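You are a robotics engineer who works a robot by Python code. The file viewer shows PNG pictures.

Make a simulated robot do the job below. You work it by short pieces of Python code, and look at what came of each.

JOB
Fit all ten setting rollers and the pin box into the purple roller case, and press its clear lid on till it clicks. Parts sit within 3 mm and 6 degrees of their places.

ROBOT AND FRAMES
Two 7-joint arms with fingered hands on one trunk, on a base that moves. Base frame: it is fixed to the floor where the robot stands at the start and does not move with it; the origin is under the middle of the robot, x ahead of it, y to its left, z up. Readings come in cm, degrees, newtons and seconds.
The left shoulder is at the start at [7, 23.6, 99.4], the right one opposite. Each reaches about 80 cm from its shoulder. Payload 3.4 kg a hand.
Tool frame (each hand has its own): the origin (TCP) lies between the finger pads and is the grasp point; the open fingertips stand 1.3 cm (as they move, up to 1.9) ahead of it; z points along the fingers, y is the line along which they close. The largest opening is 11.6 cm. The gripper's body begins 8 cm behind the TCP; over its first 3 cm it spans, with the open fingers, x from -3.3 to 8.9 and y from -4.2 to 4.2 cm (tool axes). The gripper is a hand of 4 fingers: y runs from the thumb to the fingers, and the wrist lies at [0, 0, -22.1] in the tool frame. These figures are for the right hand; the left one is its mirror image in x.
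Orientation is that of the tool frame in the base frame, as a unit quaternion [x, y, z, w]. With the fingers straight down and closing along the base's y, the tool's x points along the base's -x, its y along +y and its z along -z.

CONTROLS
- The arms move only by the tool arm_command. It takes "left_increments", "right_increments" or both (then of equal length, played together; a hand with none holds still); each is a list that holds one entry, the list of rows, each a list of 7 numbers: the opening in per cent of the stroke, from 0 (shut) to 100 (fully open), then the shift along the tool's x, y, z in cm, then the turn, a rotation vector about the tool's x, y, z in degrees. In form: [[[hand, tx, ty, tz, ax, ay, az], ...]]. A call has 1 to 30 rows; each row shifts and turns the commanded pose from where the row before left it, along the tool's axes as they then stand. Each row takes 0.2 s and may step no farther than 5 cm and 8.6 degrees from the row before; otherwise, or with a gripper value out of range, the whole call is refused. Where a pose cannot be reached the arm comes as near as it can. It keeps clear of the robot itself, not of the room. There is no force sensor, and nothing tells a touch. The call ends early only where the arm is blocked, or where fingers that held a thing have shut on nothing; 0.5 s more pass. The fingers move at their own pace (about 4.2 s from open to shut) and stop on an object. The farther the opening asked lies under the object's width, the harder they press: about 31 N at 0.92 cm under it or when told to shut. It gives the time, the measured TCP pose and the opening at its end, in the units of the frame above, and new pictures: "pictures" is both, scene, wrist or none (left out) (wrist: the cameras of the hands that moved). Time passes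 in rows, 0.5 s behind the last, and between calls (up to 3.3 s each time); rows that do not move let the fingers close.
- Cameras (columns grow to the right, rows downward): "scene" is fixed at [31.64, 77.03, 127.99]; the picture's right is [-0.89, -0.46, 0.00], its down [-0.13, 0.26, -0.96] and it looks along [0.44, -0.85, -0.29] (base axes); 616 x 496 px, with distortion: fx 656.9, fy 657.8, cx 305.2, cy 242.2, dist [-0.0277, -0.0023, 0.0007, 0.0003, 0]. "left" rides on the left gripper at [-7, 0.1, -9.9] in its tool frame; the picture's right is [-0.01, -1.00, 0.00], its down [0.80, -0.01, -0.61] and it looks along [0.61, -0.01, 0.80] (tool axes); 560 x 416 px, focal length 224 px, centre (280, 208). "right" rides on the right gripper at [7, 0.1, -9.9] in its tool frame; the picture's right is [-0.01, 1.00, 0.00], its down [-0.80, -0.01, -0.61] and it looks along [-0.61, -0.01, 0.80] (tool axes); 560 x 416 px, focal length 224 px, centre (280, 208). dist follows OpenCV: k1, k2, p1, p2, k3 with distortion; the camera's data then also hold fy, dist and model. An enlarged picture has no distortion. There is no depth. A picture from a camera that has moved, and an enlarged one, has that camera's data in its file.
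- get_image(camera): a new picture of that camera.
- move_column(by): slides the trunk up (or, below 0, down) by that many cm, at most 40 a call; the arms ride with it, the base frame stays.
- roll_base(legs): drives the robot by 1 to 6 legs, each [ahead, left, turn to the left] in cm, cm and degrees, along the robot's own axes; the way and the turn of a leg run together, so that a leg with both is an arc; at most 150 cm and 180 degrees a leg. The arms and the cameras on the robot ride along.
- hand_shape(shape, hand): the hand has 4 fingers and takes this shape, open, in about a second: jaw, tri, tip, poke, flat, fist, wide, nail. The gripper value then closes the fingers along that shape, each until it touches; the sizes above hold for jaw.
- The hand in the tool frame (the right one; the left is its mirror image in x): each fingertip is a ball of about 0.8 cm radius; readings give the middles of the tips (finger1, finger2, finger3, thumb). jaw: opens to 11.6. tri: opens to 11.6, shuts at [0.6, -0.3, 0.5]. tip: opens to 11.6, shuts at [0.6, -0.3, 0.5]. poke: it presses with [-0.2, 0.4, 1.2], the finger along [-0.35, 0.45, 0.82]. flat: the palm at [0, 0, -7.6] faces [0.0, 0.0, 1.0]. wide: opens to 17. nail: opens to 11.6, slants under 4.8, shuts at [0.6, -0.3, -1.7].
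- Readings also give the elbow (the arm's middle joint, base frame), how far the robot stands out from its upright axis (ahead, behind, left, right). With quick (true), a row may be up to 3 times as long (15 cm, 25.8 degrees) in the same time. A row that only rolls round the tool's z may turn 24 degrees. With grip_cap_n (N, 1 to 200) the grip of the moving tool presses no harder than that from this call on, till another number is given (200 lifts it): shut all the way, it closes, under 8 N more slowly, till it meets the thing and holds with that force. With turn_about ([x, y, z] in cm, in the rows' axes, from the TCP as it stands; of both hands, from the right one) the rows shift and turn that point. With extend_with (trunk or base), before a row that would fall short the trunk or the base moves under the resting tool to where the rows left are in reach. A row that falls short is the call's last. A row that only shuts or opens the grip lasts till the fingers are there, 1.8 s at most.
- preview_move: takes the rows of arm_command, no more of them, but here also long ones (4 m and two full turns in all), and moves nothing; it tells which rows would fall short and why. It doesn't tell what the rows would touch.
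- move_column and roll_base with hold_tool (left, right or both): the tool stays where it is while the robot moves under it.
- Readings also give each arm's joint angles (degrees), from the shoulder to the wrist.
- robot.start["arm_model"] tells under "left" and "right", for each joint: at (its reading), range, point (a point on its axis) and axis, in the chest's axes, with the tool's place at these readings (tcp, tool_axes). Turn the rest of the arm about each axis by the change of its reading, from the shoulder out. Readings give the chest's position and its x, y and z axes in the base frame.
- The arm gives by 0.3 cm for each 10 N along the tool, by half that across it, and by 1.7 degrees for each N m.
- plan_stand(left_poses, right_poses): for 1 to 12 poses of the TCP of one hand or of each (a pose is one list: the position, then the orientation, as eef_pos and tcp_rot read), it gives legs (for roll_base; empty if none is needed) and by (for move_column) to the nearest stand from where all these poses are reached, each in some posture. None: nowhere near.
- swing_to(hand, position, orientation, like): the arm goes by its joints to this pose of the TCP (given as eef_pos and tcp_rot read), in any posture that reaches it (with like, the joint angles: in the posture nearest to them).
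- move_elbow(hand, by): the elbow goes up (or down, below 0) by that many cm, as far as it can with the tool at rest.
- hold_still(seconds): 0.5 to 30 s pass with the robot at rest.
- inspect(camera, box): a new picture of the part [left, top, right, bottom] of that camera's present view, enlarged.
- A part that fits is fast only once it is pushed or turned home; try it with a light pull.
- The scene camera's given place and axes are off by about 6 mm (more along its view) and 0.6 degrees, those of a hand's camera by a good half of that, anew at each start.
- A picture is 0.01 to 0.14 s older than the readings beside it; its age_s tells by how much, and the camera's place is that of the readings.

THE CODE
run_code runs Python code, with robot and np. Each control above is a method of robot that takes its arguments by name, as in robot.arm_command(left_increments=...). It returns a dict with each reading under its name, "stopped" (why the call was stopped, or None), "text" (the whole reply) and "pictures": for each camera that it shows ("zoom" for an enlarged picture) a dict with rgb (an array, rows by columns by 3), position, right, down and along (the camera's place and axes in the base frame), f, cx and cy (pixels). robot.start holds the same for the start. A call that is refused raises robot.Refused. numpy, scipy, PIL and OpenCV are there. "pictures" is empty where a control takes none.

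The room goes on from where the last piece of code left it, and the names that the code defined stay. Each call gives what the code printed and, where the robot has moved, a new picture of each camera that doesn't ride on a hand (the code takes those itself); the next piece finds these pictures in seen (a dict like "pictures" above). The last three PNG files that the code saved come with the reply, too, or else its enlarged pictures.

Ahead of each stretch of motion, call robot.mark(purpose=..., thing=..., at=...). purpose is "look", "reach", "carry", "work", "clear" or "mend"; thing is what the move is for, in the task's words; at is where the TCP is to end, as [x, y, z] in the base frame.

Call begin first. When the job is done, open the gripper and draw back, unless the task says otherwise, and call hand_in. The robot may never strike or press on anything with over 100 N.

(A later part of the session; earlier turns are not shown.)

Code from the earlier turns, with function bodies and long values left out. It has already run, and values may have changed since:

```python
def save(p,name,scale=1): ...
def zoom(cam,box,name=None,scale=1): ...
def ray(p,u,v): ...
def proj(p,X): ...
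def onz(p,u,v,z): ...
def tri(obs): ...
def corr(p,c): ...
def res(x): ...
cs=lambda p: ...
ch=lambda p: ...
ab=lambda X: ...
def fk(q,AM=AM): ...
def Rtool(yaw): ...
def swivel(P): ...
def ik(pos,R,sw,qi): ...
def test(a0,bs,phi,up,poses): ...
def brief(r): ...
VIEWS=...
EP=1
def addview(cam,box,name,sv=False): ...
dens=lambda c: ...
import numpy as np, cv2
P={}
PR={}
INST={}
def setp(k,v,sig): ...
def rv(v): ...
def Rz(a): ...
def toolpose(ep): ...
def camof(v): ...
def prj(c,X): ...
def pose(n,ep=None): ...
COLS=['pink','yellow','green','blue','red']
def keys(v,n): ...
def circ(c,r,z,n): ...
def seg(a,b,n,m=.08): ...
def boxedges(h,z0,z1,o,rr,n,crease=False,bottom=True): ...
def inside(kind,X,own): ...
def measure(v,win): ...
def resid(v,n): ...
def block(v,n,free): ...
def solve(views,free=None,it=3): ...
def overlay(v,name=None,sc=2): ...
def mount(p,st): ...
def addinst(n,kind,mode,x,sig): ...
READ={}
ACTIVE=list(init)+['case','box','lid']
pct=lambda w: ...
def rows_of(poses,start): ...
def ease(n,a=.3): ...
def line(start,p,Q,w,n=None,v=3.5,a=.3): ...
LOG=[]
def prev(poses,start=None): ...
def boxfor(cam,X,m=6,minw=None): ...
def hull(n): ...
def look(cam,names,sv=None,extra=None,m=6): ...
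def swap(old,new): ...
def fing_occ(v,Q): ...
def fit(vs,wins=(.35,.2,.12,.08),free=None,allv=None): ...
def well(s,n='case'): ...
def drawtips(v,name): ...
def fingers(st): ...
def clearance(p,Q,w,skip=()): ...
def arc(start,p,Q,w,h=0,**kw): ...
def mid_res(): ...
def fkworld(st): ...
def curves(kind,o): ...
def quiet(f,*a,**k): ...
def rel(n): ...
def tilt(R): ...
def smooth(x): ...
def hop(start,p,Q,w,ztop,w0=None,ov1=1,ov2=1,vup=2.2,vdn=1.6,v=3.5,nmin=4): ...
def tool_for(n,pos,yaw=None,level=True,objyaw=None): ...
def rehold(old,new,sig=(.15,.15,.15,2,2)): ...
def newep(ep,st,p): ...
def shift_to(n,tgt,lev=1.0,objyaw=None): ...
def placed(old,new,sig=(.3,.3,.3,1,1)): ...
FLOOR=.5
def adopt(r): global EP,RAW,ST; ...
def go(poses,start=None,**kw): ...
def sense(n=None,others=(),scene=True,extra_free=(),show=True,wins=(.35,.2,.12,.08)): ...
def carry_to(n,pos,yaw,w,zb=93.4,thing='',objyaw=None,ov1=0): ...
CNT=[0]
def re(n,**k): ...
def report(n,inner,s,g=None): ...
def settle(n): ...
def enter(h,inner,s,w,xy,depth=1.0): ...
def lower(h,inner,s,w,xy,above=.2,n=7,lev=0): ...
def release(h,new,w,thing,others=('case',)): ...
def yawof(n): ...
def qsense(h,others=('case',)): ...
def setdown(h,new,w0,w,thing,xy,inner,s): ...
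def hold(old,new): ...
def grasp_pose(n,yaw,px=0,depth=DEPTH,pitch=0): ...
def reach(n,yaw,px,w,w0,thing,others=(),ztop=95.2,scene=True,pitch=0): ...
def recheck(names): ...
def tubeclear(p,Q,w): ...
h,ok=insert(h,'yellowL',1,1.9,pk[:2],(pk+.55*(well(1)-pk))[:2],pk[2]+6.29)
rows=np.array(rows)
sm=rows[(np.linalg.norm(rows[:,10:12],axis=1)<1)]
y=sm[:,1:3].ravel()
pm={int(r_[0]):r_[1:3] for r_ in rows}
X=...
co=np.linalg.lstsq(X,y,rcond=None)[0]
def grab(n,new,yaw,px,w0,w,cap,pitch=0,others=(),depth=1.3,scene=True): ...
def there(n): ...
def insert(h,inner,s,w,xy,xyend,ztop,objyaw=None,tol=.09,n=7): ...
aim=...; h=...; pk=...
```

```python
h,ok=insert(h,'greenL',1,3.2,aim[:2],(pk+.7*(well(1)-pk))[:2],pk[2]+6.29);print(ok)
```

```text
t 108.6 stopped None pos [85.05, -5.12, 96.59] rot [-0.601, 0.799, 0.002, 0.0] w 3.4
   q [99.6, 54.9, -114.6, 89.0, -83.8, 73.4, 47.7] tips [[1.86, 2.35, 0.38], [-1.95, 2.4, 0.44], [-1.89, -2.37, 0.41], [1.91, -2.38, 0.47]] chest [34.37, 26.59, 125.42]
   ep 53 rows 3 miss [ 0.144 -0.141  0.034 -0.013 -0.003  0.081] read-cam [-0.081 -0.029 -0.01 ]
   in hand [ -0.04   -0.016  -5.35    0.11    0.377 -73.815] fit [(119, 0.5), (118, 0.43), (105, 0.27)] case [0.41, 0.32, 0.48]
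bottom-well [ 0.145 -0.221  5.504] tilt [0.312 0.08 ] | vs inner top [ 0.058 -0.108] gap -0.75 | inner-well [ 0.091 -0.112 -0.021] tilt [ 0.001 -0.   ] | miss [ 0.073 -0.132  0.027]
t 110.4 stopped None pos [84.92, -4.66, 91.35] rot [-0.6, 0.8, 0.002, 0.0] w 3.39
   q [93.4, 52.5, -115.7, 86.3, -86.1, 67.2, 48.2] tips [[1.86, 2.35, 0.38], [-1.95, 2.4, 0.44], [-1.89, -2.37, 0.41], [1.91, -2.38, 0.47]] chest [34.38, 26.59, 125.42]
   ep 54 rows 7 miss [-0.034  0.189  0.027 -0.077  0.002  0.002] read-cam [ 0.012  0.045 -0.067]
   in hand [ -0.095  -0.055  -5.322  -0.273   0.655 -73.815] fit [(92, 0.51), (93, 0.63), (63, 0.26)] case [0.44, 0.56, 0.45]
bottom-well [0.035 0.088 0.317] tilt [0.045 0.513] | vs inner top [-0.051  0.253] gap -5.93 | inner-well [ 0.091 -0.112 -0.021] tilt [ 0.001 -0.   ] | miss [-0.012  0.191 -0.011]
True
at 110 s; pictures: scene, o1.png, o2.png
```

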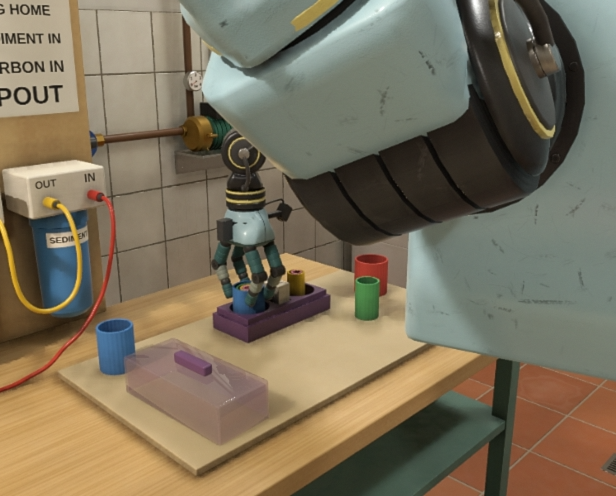

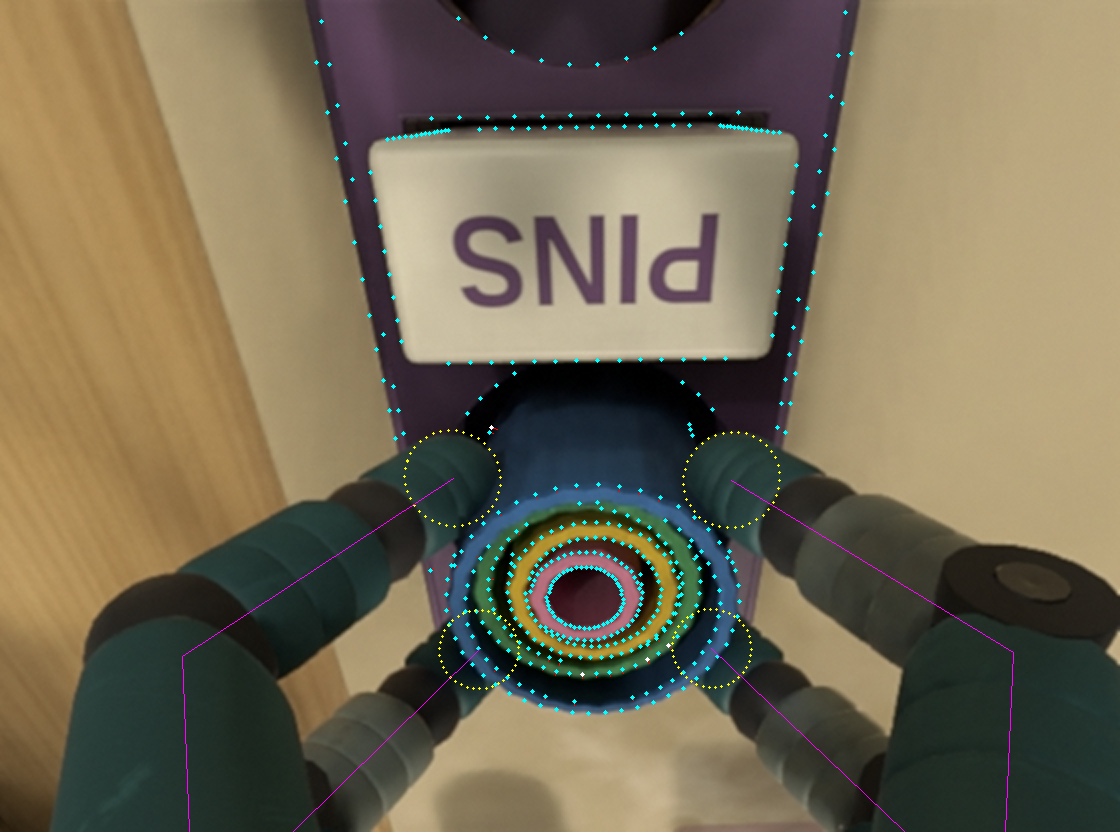

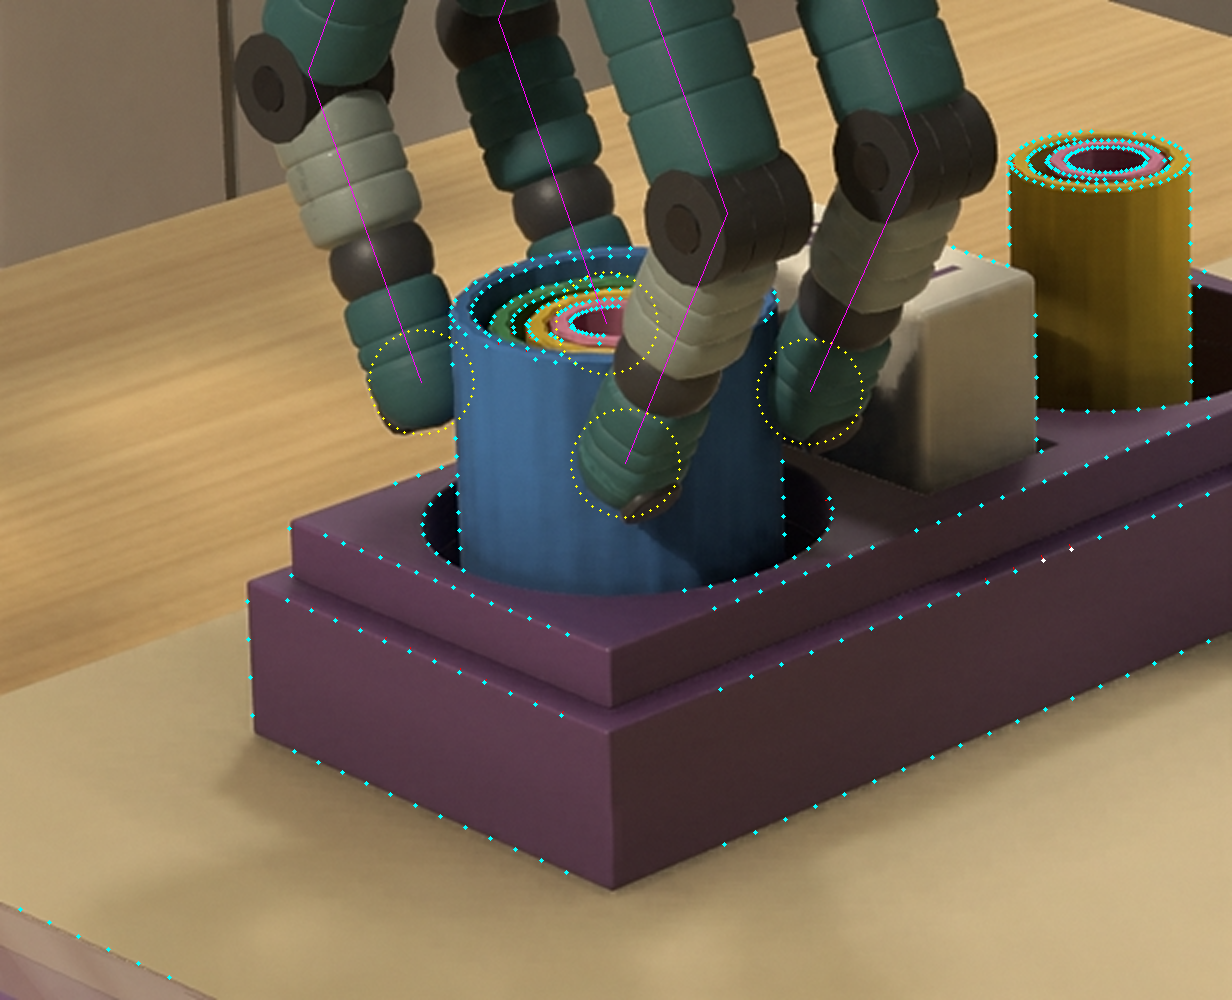

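```python
def renew(n):
    """the thing may have shifted: earlier pictures keep their own copy of its pose"""
    CNT[0]+=1;old=n+'~%d'%CNT[0];INST[old]=dict(INST[n]);P[old]=P[n].copy();PR[old]=(PR[n][0].copy(),PR[n][1].copy())
    for v in VIEWS:
        v['inst']=[old if x==n else x for x in v['inst']]
        if n in v['m']:v['m'][old]=v['m'].pop(n)
    PR[n][0][:]=P[n];PR[n][1][:2]=.15
    if INST[n]['mode']=='free':PR[n][0][2]=P['zm'][0]+FLOOR;PR[n][1][2]=.05;PR[n][0][3:5]=0
def nest(s):return [c+('L' if s>0 else 'R') for c in COLS if c+('L' if s>0 else 'R') in ACTIVE]
def nsense(h,s):
    for n in nest(s):renew(n)
    h=re(h,sig=(.3,.3,.5,.4,.4));vs=quiet(sense,h,['case'],extra_free=nest(s),wins=(.25,.15,.1,.08))
    print('   nest',{n:(pose(n)[0]-well(s))[:2].round(2).tolist() for n in nest(s)});return h
def mid(h):
    p,Q=pose(h,EP);return p+Q[:,2]*4
def setdown(h,new,w0,w,thing,s,tol=.09):
    for k in range(3):
        t,R=toolpose(EP);dz=pose(h,EP)[0][2]-(P['zm'][0]+FLOOR);d=(well(s)-mid(h))[:2];print('   dz',round(dz,2),'d',d)
        if dz<.1 and np.linalg.norm(d)<tol:break
        g=t+[*(.8*d if np.linalg.norm(d)>.04 else (0,0)),-max(0,dz-.04)];go([(g,R,w0)]);h=nsense(h,s)
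    print('   held at',mid(h)-well(s)-[0,0,4+FLOOR])
    vs=release(h,new,w,thing);settle(new);solve(vs,[new]);print(new,'rests',pose(new)[0]-well(s)-[0,0,FLOOR])
h=nsense(h,1)
setdown(h,'blueL',3.2,5.0,'blue setting roller',1)
```

```text
nest {'pinkL': [0.13, 0.01], 'yellowL': [-0.01, -0.0], 'greenL': [0.08, -0.05]}
   dz 0.33 d [-0.035 -0.129]
t 111.1 stopped None pos [84.76, -4.83, 91.13] rot [-0.601, 0.799, 0.002, 0.0] w 3.39
   q [93.0, 52.5, -115.7, 86.1, -86.2, 66.8, 48.1] tips [[1.86, 2.35, 0.38], [-1.95, 2.4, 0.44], [-1.89, -2.37, 0.41], [1.91, -2.38, 0.47]] chest [34.38, 26.59, 125.42]
   ep 55 rows 1 miss [ 0.069 -0.074 -0.137 -0.017 -0.124  0.024] read-cam [-0.21   0.048  0.161]
   nest {'pinkL': [0.13, 0.01], 'yellowL': [-0.0, -0.0], 'greenL': [0.08, -0.05]}
   dz -0.0 d [-0.006 -0.017]
   held at [ 0.006  0.017 -0.005]
t 112.1 stopped None pos [84.75, -4.84, 91.14] rot [-0.6, 0.8, 0.003, 0.0] w 4.99
   q [93.0, 52.6, -115.7, 86.2, -86.2, 66.8, 48.1] tips [[1.88, 3.17, 0.4], [-1.91, 3.29, 0.51], [-1.91, -3.26, 0.4], [1.89, -3.27, 0.36]] chest [34.37, 26.59, 125.42]
   ep 56 rows 1 miss [ 0.071 -0.067 -0.081  0.004 -0.115 -0.012] read-cam [-0.212  0.05   0.151]
blueL [84.884 -4.878 85.719  0.03   0.035  0.   ]
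blueL rests [-0.022 -0.001 -0.02 ]
at 112 s; pictures: scene, o1.png, o2.png
```

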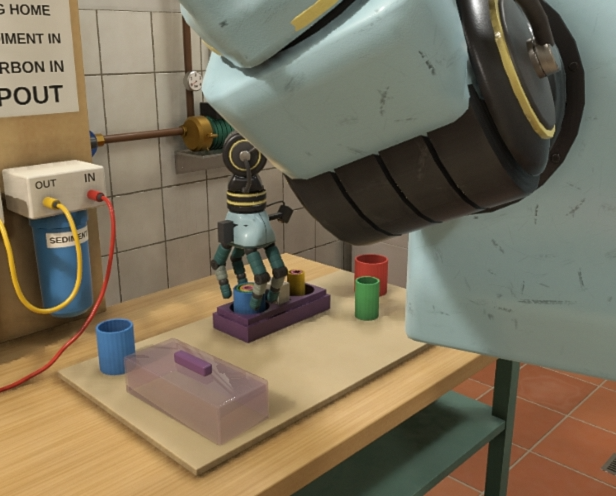

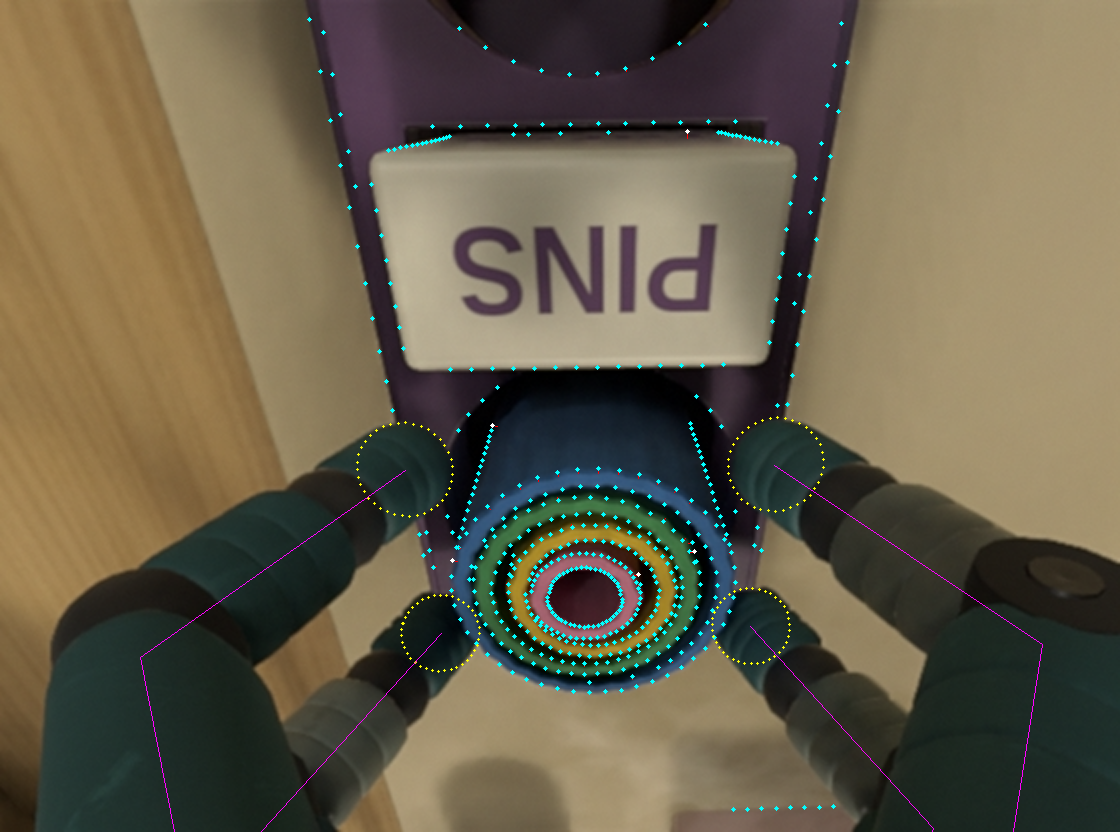

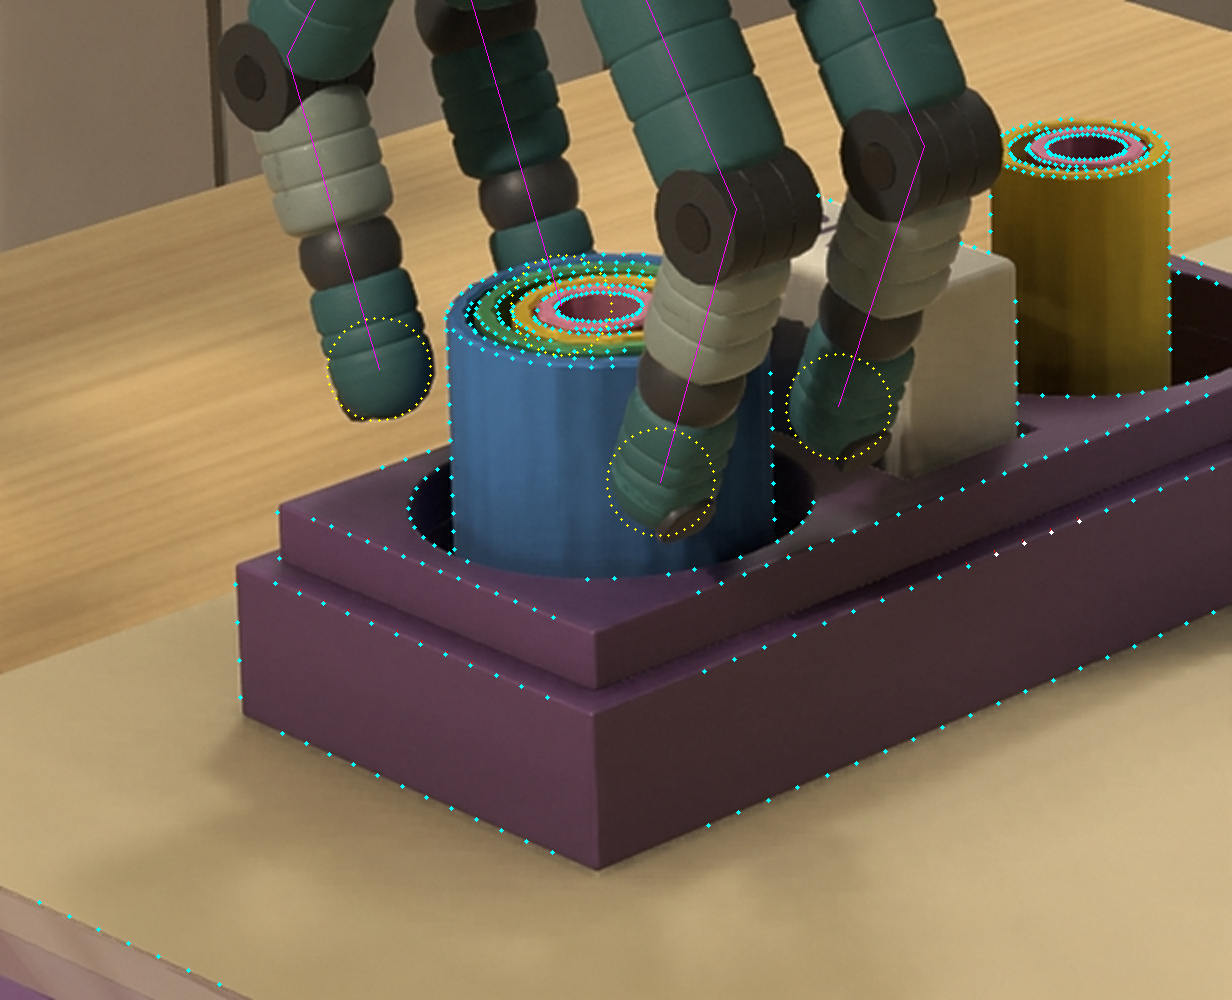

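```python
reach('greenA',74,0,4.2,5.0,'green setting roller',['case'])
for n in nest(1):renew(n)
recheck(nest(1))
if there('greenA') and grab('greenA','gAh',74,0,4.2,1.9,8,0,['case']):
    pk=pose('yellowR')[0];aim=pk+.15*(well(-1)-pk);aim[2]=pk[2]
    g=carry_to('gAh',aim+[0,0,6.29+.8],74,1.9,thing='green setting roller',ov1=1)
    h=qsense('gAh');report(h,'yellowR',-1,g)
```

```text
clearance {'greenA': 0.65}
t 114.7 stopped None pos [70.33, -17.78, 93.99] rot [-0.605, 0.796, 0.0, 0.001] w 4.21
   q [98.9, 94.0, -115.0, 112.0, -96.7, 74.9, 34.2] tips [[1.82, 2.87, 0.51], [-1.91, 2.94, 0.56], [-1.97, -2.89, 0.53], [1.9, -2.89, 0.37]] chest [34.14, 26.68, 125.37]
   ep 57 rows 11 miss [ 0.204 -0.288  0.024  0.216 -0.225  0.445] read-cam [-0.059  0.108 -0.033]
   r57_189 {'greenA': (153, 0.27), 'case': (7, 0.37)}
   r57_190 {'greenA': (153, 0.26), 'yellowR': (8, 0.99), 'blueL': (11, 0.68), 'case': (86, 0.34)}
   s57_191 {'redB': (56, 0.23), 'greenA': (133, 0.33), 'case': (34, 0.3)}
  ep [ 0.037  0.044  0.018 -0.082  0.061 -0.039] greenA [ 70.184 -17.6    -0.   ] None
miss [ 0.241 -0.244  3.342]
   s57_192 {'yellowR': (80, 0.29), 'yellowL': (66, 0.25), 'pinkL': (86, 0.32), 'pinkR': (83, 0.28), 'blueL': (105, 0.2), 'greenL': (88, 0.32), 'case': (142, 0.37), 'boxC': (29, 0.18)}
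   s57_193 {'yellowR': (99, 0.34), 'yellowL': (66, 0.28), 'pinkL': (86, 0.32), 'pinkR': (83, 0.28), 'blueL': (105, 0.22), 'greenL': (88, 0.31), 'case': (146, 0.44), 'boxC': (29, 0.13), 'lid': (4, 0.13)}
   s57_194 {'yellowR': (99, 0.23), 'yellowL': (66, 0.24), 'pinkL': (86, 0.31), 'pinkR': (83, 0.26), 'blueL': (105, 0.23), 'greenL': (88, 0.31), 'case': (150, 0.41), 'boxC': (29, 0.17), 'lid': (5, 0.11)}
   s57_195 {'yellowR': (99, 0.26), 'yellowL': (66, 0.28), 'pinkL': (86, 0.33), 'pinkR': (83, 0.26), 'blueL': (105, 0.2), 'greenL': (89, 0.31), 'case': (153, 0.41), 'boxC': (29, 0.11), 'lid': (9, 0.11)}
   s57_196 {'yellowR': (97, 0.29), 'yellowL': (66, 0.23), 'pinkL': (86, 0.32), 'pinkR': (83, 0.25), 'blueL': (105, 0.21), 'greenL': (88, 0.3), 'case': (189, 0.38), 'boxC': (29, 0.18), 'lid': (5, 0.06)}
pinkL [ 0.137  0.013 -0.004]
yellowL [-0.018  0.008  0.004]
greenL [ 0.048 -0.008  0.008]
blueL [-0.03   0.013 -0.006]
t 117.4 stopped None pos [70.0, -17.36, 90.55] rot [-0.6, 0.8, -0.004, 0.0] w 2.17
   q [94.8, 91.6, -117.7, 111.0, -99.2, 68.5, 36.9] tips [[1.92, 1.7, 0.5], [-1.88, 1.62, 0.33], [-2.0, -1.69, 0.4], [1.98, -1.8, 0.42]] chest [34.14, 26.68, 125.37]
   ep 58 rows 5 miss [-0.029  0.196 -0.085 -0.217 -0.28  -0.122] read-cam [-0.155  0.043 -0.065]
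   r58_197 {'gAh': (120, 0.48)}
   r58_198 {'gAh': (120, 0.45), 'case': (51, 0.27)}
   s58_199 {'redB': (32, 0.37), 'gAh': (99, 0.23), 'case': (31, 0.26)}
  ep [-0.056  0.032 -0.031 -0.11   0.01  -0.037] gAh [ -0.006  -0.033  -5.272   0.44   -0.617 -73.809] [0.018 0.021 0.021 0.215 0.169 0.01 ]
miss by sight [-0.085  0.227 -0.116] moved [-0.03   0.182  0.073] [-0.019 -0.387]
t 120.0 stopped None pos [81.93, -14.74, 98.15] rot [-0.601, 0.799, -0.003, -0.002] w 2.27
   q [102.6, 69.0, -114.7, 90.4, -86.0, 77.2, 35.7] tips [[1.92, 1.7, 0.5], [-1.92, 1.6, 0.27], [-2.0, -1.69, 0.4], [1.98, -1.8, 0.42]] chest [34.17, 26.68, 125.38]
   ep 59 rows 10 miss [ 0.007  0.073  0.013  0.38   0.323 -0.07 ] read-cam [-0.008 -0.028  0.042]
   in hand [ -0.01   -0.056  -5.213   0.161  -0.683 -73.809] fit [(119, 0.45), (120, 0.5), (96, 0.39)] case [0.4, 0.32, 0.22]
bottom-well [-0.058  0.112  7.127] tilt [-0.026 -0.295] | vs inner top [0.006 0.097] gap 0.86 | inner-well [-0.063  0.011 -0.005] tilt [-0.005  0.031] | miss [-0.001  0.084 -0.016]
at 120 s; pictures: scene, o1.png, o2.png
```

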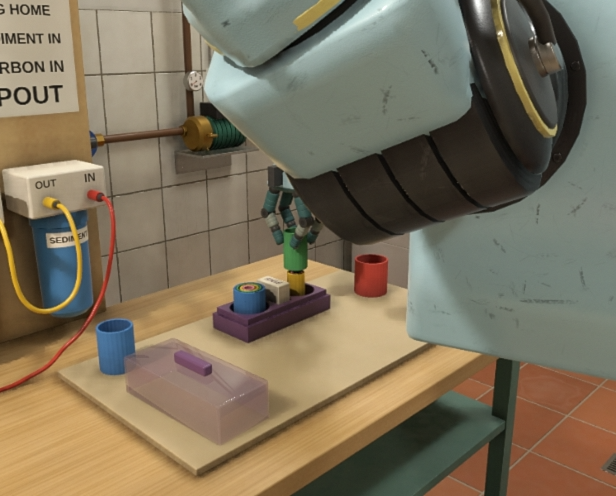

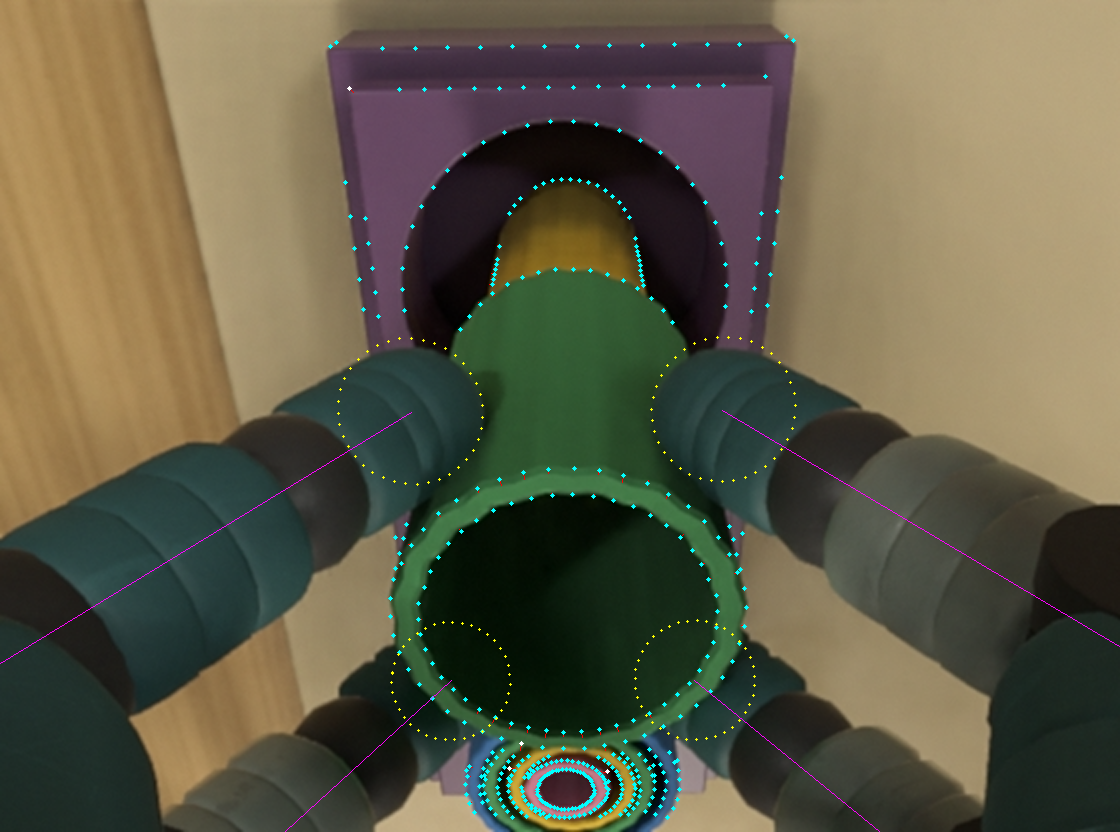

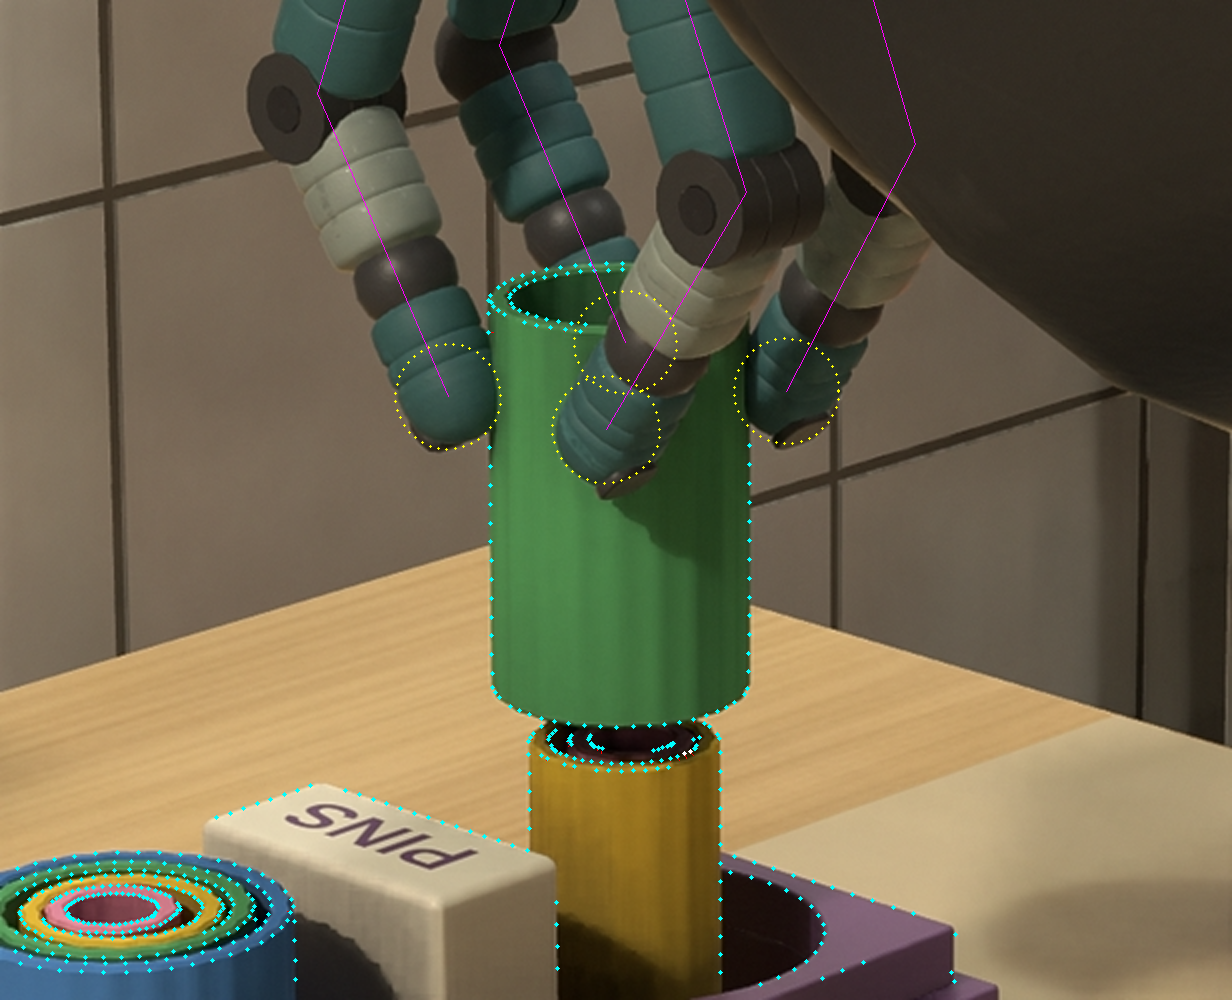

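```python
h,ok=insert(h,'yellowR',-1,1.9,aim[:2],(pk+.7*(well(-1)-pk))[:2],pk[2]+6.29);print(ok)
if ok:
    h=nsense(h,-1);setdown(h,'greenR',1.9,4.0,'green setting roller',-1)
g,Q=grasp_pose('blueB',-16);ps=hop(toolpose(EP),g+[0,0,3.3],Q,5.3,95.2,w0=4,ov1=0,ov2=2)
print(len(ps),prev(ps+[(g,Q,5.3)])['text']);print([tubeclear(p-[0,0,3],Q_,5.3) for p,Q_,w in ps])
print([(y,tubeclear(*grasp_pose('blueB',y),5.3)) for y in(-5,-10,-16,-25,150,164,175)])
```

```text
t 120.7 stopped None pos [81.93, -15.03, 97.67] rot [-0.601, 0.799, -0.002, -0.003] w 2.27
   q [102.1, 69.1, -114.8, 90.1, -86.1, 76.6, 35.4] tips [[1.92, 1.7, 0.5], [-1.92, 1.6, 0.27], [-2.0, -1.69, 0.4], [1.98, -1.8, 0.42]] chest [34.29, 26.64, 125.45]
   ep 60 rows 2 miss [-0.095 -0.203 -0.055  0.001  0.007  0.02 ] read-cam [ 0.091 -0.039  0.088]
   in hand [ -0.014  -0.062  -5.211   0.107  -0.659 -73.809] fit [(120, 0.53), (120, 0.5), (96, 0.42)] case [0.36, 0.32, 0.34]
bottom-well [-0.068 -0.129  6.696] tilt [-0.049 -0.268] | vs inner top [-0.004 -0.144] gap 0.43 | inner-well [-0.063  0.011 -0.005] tilt [-0.005  0.031] | miss [-0.016 -0.15   0.009]
t 121.3 stopped None pos [81.88, -14.9, 97.49] rot [-0.601, 0.799, -0.003, -0.002] w 2.27
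   q [101.9, 69.1, -114.9, 90.4, -86.2, 76.4, 35.6] tips [[1.92, 1.7, 0.5], [-1.92, 1.6, 0.27], [-2.0, -1.69, 0.4], [1.98, -1.8, 0.42]] chest [34.3, 26.64, 125.45]
   ep 61 rows 2 miss [-0.003 -0.139  0.007 -0.093  0.01  -0.114] read-cam [-0.047  0.06  -0.002]
   in hand [ -0.009  -0.07   -5.209   0.048  -0.687 -73.809] fit [(119, 0.52), (120, 0.52), (96, 0.3)] case [0.42, 0.32, 0.38]
bottom-well [-0.087 -0.038  6.564] tilt [-0.095 -0.223] | vs inner top [-0.023 -0.052] gap 0.30 | inner-well [-0.063  0.011 -0.005] tilt [-0.005  0.031] | miss [-0.038 -0.024  0.027]
t 122.5 stopped None pos [81.9, -14.91, 96.52] rot [-0.601, 0.799, -0.003, -0.002] w 2.27
   q [100.6, 68.7, -115.1, 89.8, -86.5, 74.9, 35.5] tips [[1.92, 1.7, 0.5], [-1.87, 1.57, 0.43], [-2.0, -1.69, 0.4], [1.98, -1.8, 0.42]] chest [34.29, 26.64, 125.45]
   ep 62 rows 3 miss [ 0.004 -0.149  0.027  0.006 -0.113 -0.057] read-cam [-0.019  0.05   0.06 ]
   in hand [ -0.015  -0.071  -5.206  -0.134  -0.519 -73.809] fit [(120, 0.55), (119, 0.54), (96, 0.32)] case [0.46, 0.4, 0.32]
bottom-well [-0.091 -0.06   5.536] tilt [-0.273 -0.014] | vs inner top [-0.031 -0.075] gap -0.73 | inner-well [-0.063  0.011 -0.005] tilt [-0.005  0.031] | miss [-0.032 -0.05   0.048]
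t 124.2 stopped None pos [82.0, -14.93, 91.24] rot [-0.601, 0.799, -0.002, -0.003] w 2.27
   q [93.8, 65.8, -116.2, 86.0, -87.1, 67.6, 35.0] tips [[1.92, 1.7, 0.5], [-1.87, 1.57, 0.43], [-2.0, -1.69, 0.4], [1.98, -1.8, 0.42]] chest [34.31, 26.65, 125.45]
   ep 63 rows 7 miss [ 0.171 -0.084  0.039  0.001  0.1   -0.081] read-cam [-0.126 -0.048 -0.044]
   in hand [ -0.005  -0.071  -5.196  -0.178  -0.766 -73.809] fit [(111, 0.45), (114, 0.4), (53, 0.4)] case [0.35, 0.38, 0.47]
bottom-well [ 0.018 -0.067  0.348] tilt [-0.26  -0.243] | vs inner top [ 0.054 -0.106] gap -5.92 | inner-well [-0.063  0.011 -0.005] tilt [-0.005  0.031] | miss [ 0.046 -0.079  0.038]
True
   nest {'pinkR': [-0.16, -0.07], 'yellowR': [-0.05, 0.01]}
   dz 0.35 d [-0.001  0.086]
t 124.7 stopped None pos [82.01, -14.67, 90.97] rot [-0.601, 0.799, -0.002, -0.003] w 2.27
   q [93.4, 65.5, -116.3, 85.8, -87.2, 67.1, 35.2] tips [[1.92, 1.7, 0.5], [-1.87, 1.57, 0.43], [-2.0, -1.69, 0.4], [1.98, -1.8, 0.42]] chest [34.31, 26.65, 125.45]
   ep 64 rows 1 miss [ 0.056  0.059 -0.032  0.02  -0.145  0.086] read-cam [-0.047  0.082  0.026]
   nest {'pinkR': [-0.16, -0.07], 'yellowR': [-0.06, 0.01]}
   dz -0.0 d [-0.027 -0.015]
   held at [ 0.027  0.015 -0.   ]
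t 125.9 stopped None pos [82.0, -14.67, 90.97] rot [-0.601, 0.799, -0.003, -0.002] w 4.19
   q [93.4, 65.5, -116.3, 85.9, -87.2, 67.0, 35.2] tips [[1.88, 2.78, 0.36], [-1.87, 2.88, 0.31], [-1.87, -2.87, 0.48], [1.92, -2.81, 0.45]] chest [34.29, 26.65, 125.45]
   ep 65 rows 1 miss [ 0.014  0.021  0.035  0.056 -0.126  0.067] read-cam [-0.043  0.081  0.015]
greenR [ 82.076 -14.85   85.731   0.222  -0.053   0.   ]
greenR rests [ 0.033  0.006 -0.009]
19 every row is in reach
right fingertips at the last pose, as now bent (base frame): [[93.1, 18.4, 90.2], [96.7, 17.4, 90.2], [95.2, 12.0, 90.2], [91.5, 13.1, 90.2]]
[8.65, 8.65, 8.65, 8.65, 8.65, 8.65, 8.65, 8.65, 8.65, 8.65, 8.65, np.float64(6.27), np.float64(4.23), np.float64(2.68), np.float64(1.74), np.float64(1.39), np.float64(1.36), np.float64(1.44), np.float64(1.47)]
[(-5, np.float64(0.72)), (-10, np.float64(1.04)), (-16, np.float64(1.47)), (-25, np.float64(1.96)), (150, np.float64(2.14)), (164, np.float64(1.47)), (175, np.float64(0.72))]
at 126 s; pictures: scene, o1.png, o2.png
```

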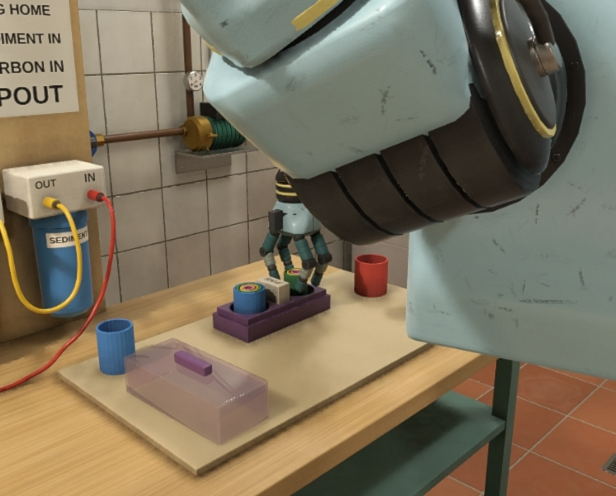

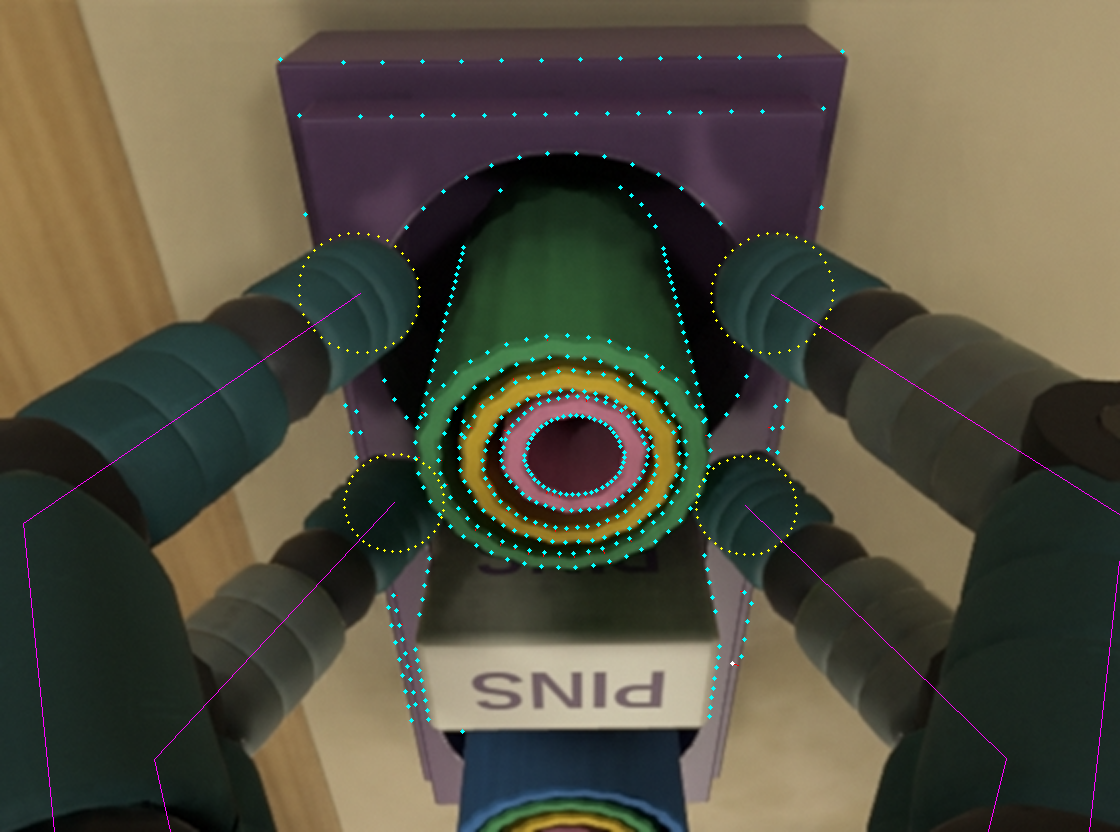

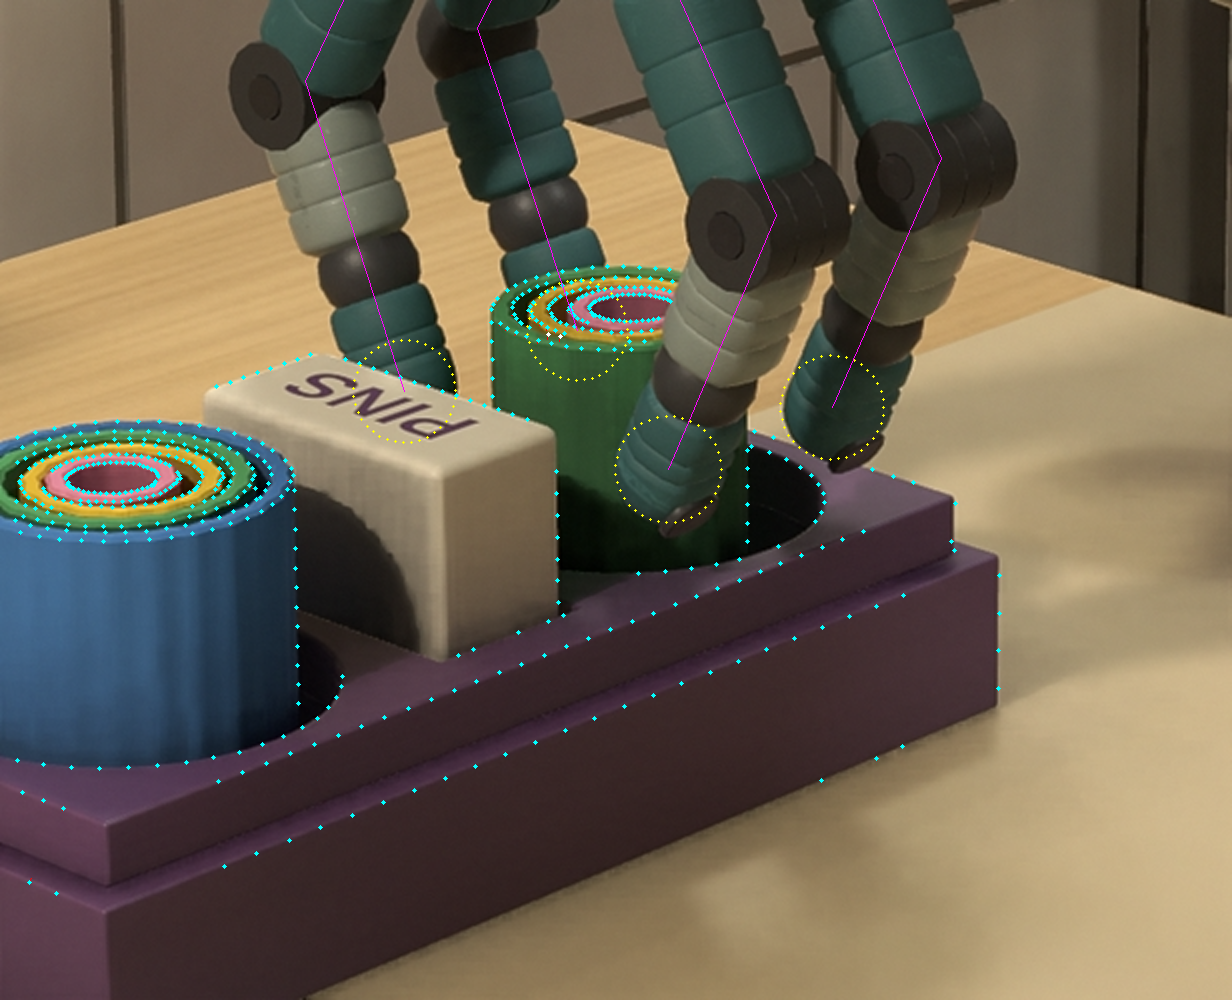

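```python
reach('blueB',-16,0,5.3,4.0,'blue setting roller',['lid','case'])
for n in nest(-1):renew(n)
quiet(recheck,nest(-1));print({n:(pose(n)[0]-well(-1)).round(2) for n in nest(-1)});print(there('blueB'))
save(RAW,'raw.png')
```

```text
clearance {'blueB': 0.62}
t 130.9 stopped None pos [94.3, 15.22, 93.9] rot [0.14, 0.99, -0.001, 0.002] w 5.24
   q [89.0, 9.9, -110.9, 47.0, -76.3, 73.8, 141.1] tips [[1.9, 3.46, 0.42], [-1.91, 3.37, 0.45], [-1.88, -3.45, 0.55], [1.92, -3.53, 0.51]] chest [34.39, 26.77, 125.29]
   ep 66 rows 19 miss [ 0.108  0.187 -0.114 -0.263 -0.304  0.025] read-cam [ 0.048 -0.095  0.015]
   r66_224 {'blueB': (127, 0.31)}
   r66_225 {'blueB': (123, 0.33), 'case': (28, 0.44), 'lid': (14, 1.15)}
   s66_226 {'blueB': (113, 0.28), 'lid': (11, 0.23)}
  ep [ 0.027  0.003  0.01   0.208  0.101 -0.03 ] blueB [94.144 15.128  0.   ] None
miss [0.135 0.191 3.196]
{'pinkR': array([-0.15, -0.07,  0.5 ]), 'yellowR': array([-0.06,  0.02,  0.5 ]), 'greenR': array([0.01, 0.04, 0.5 ])}
True
at 131 s; pictures: scene, o1.png, o2.png, raw.png
```

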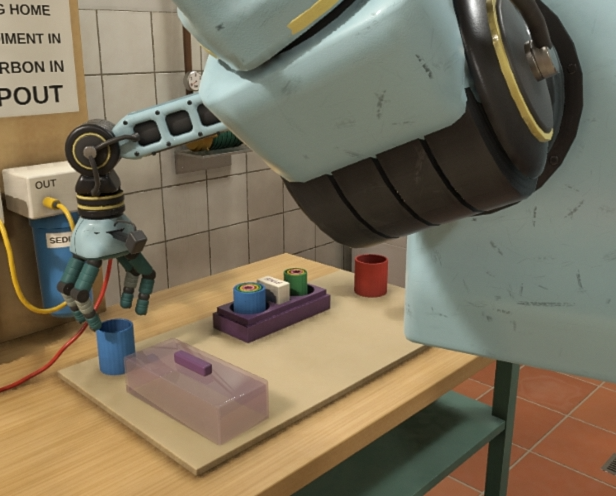

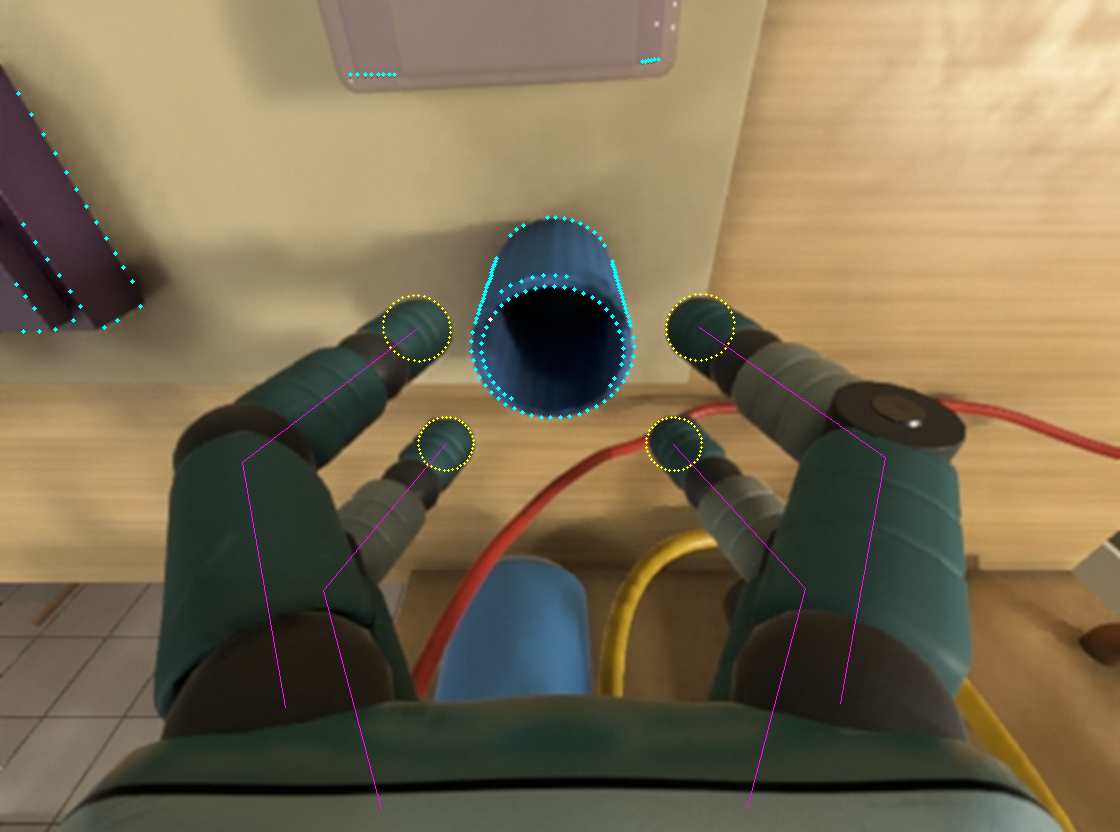

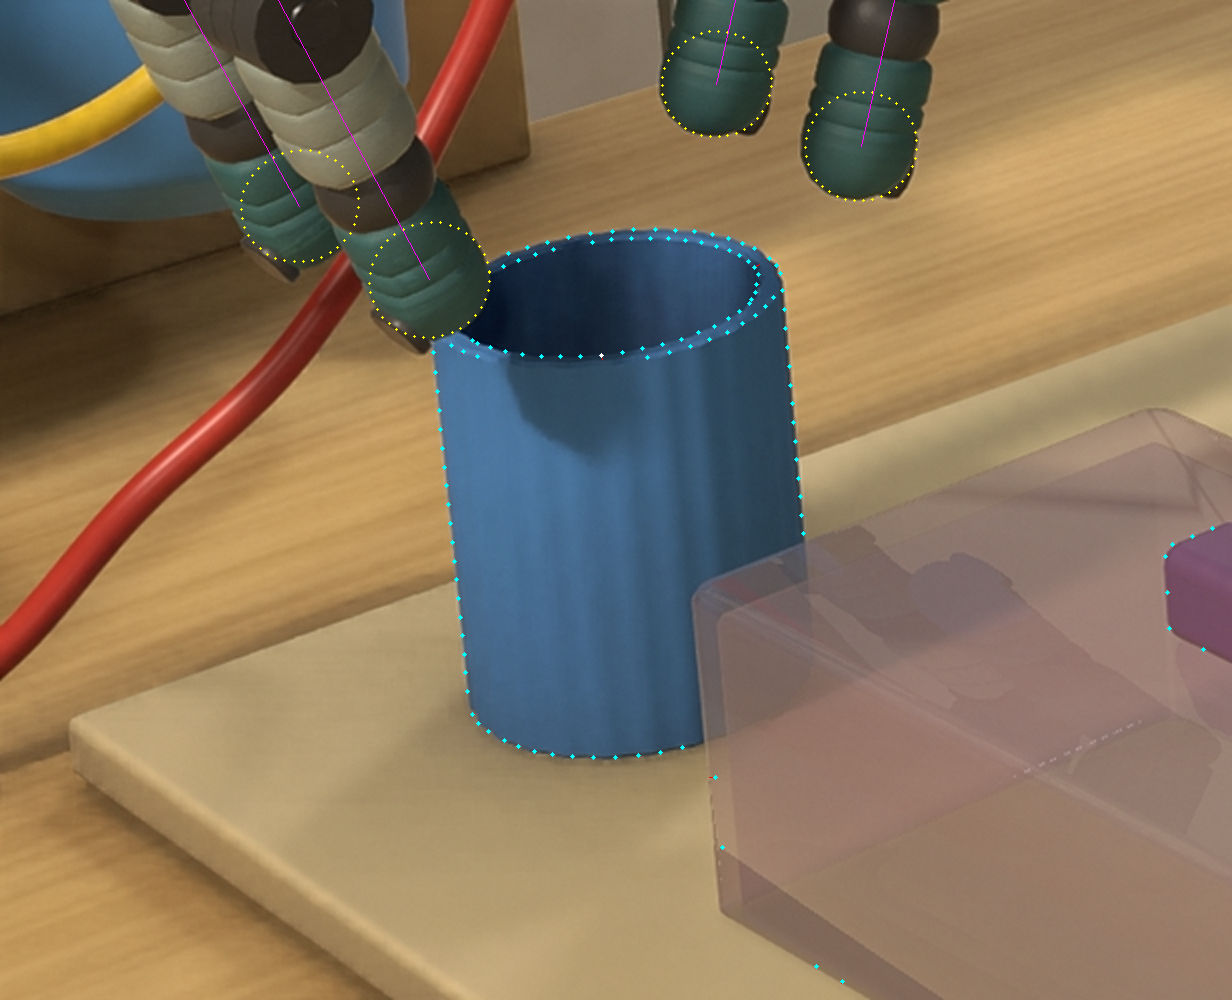

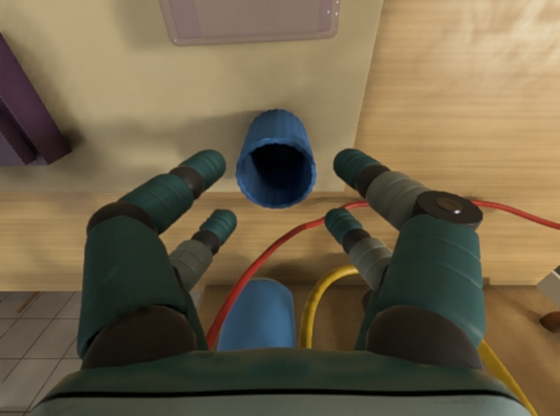

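```python
vl=look('right',['lid']);measure(vl,.15)
if grab('blueB','bBh',-16,0,5.3,3.2,8,0,['lid','case']):
    pk=pose('greenR')[0];aim=pk+.15*(well(-1)-pk);aim[2]=pk[2]
    g=carry_to('bBh',aim+[0,0,6.29+.8],74,3.2,thing='blue setting roller',ov1=1,zb=93.5)
    h=qsense('bBh');report(h,'greenR',-1,g)
```

```text
t 133.4 stopped None pos [93.98, 15.13, 90.55] rot [0.139, 0.99, -0.002, 0.0] w 3.28
   q [85.2, 8.4, -111.5, 43.7, -77.1, 71.3, 139.6] tips [[1.92, 2.25, 0.49], [-1.93, 2.5, 0.52], [-1.87, -2.48, 0.39], [1.87, -2.31, 0.36]] chest [34.4, 26.77, 125.29]
   ep 67 rows 5 miss [ 0.033 -0.055 -0.093 -0.292  0.033  0.052] read-cam [-0.195  0.057 -0.056]
   r67_232 {'bBh': (97, 0.31)}
   r67_233 {'bBh': (95, 0.36), 'case': (8, 0.83), 'lid': (13, 1.13)}
   s67_234 {'bBh': (84, 0.22), 'lid': (12, 0.4)}
  ep [-0.157  0.038 -0.006  0.072  0.02   0.018] bBh [ 0.154  0.054 -5.312  0.279 -0.397 15.966] [0.023 0.024 0.024 0.254 0.208 0.01 ]
miss by sight [-0.124 -0.017 -0.099] moved [ 0.034 -0.028  0.049] [-0.407  0.061]
t 138.8 stopped None pos [81.81, -15.05, 98.22] rot [-0.599, 0.801, -0.002, -0.002] w 3.28
   q [102.5, 69.3, -114.7, 90.0, -85.8, 77.1, 35.1] tips [[1.87, 2.42, 0.45], [-1.93, 2.5, 0.52], [-1.87, -2.48, 0.39], [1.99, -2.42, 0.49]] chest [34.32, 26.62, 125.39]
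   ep 68 rows 21 miss [-0.238 -0.097 -0.112  0.172  0.155 -0.195] read-cam [0.005 0.008 0.193]
   in hand [ 0.135  0.021 -5.298  0.278 -0.464 15.966] fit [(121, 0.47), (122, 0.45), (100, 0.29)] case [0.33, 0.44, 0.25]
bottom-well [-0.045 -0.094  7.068] tilt [ 0.039 -0.172] | vs inner top [-0.058 -0.137] gap 0.80 | inner-well [ 0.013  0.042 -0.004] tilt [-0.003  0.005] | miss [-0.077 -0.113 -0.032]
at 139 s; pictures: scene, o1.png, o2.png
```

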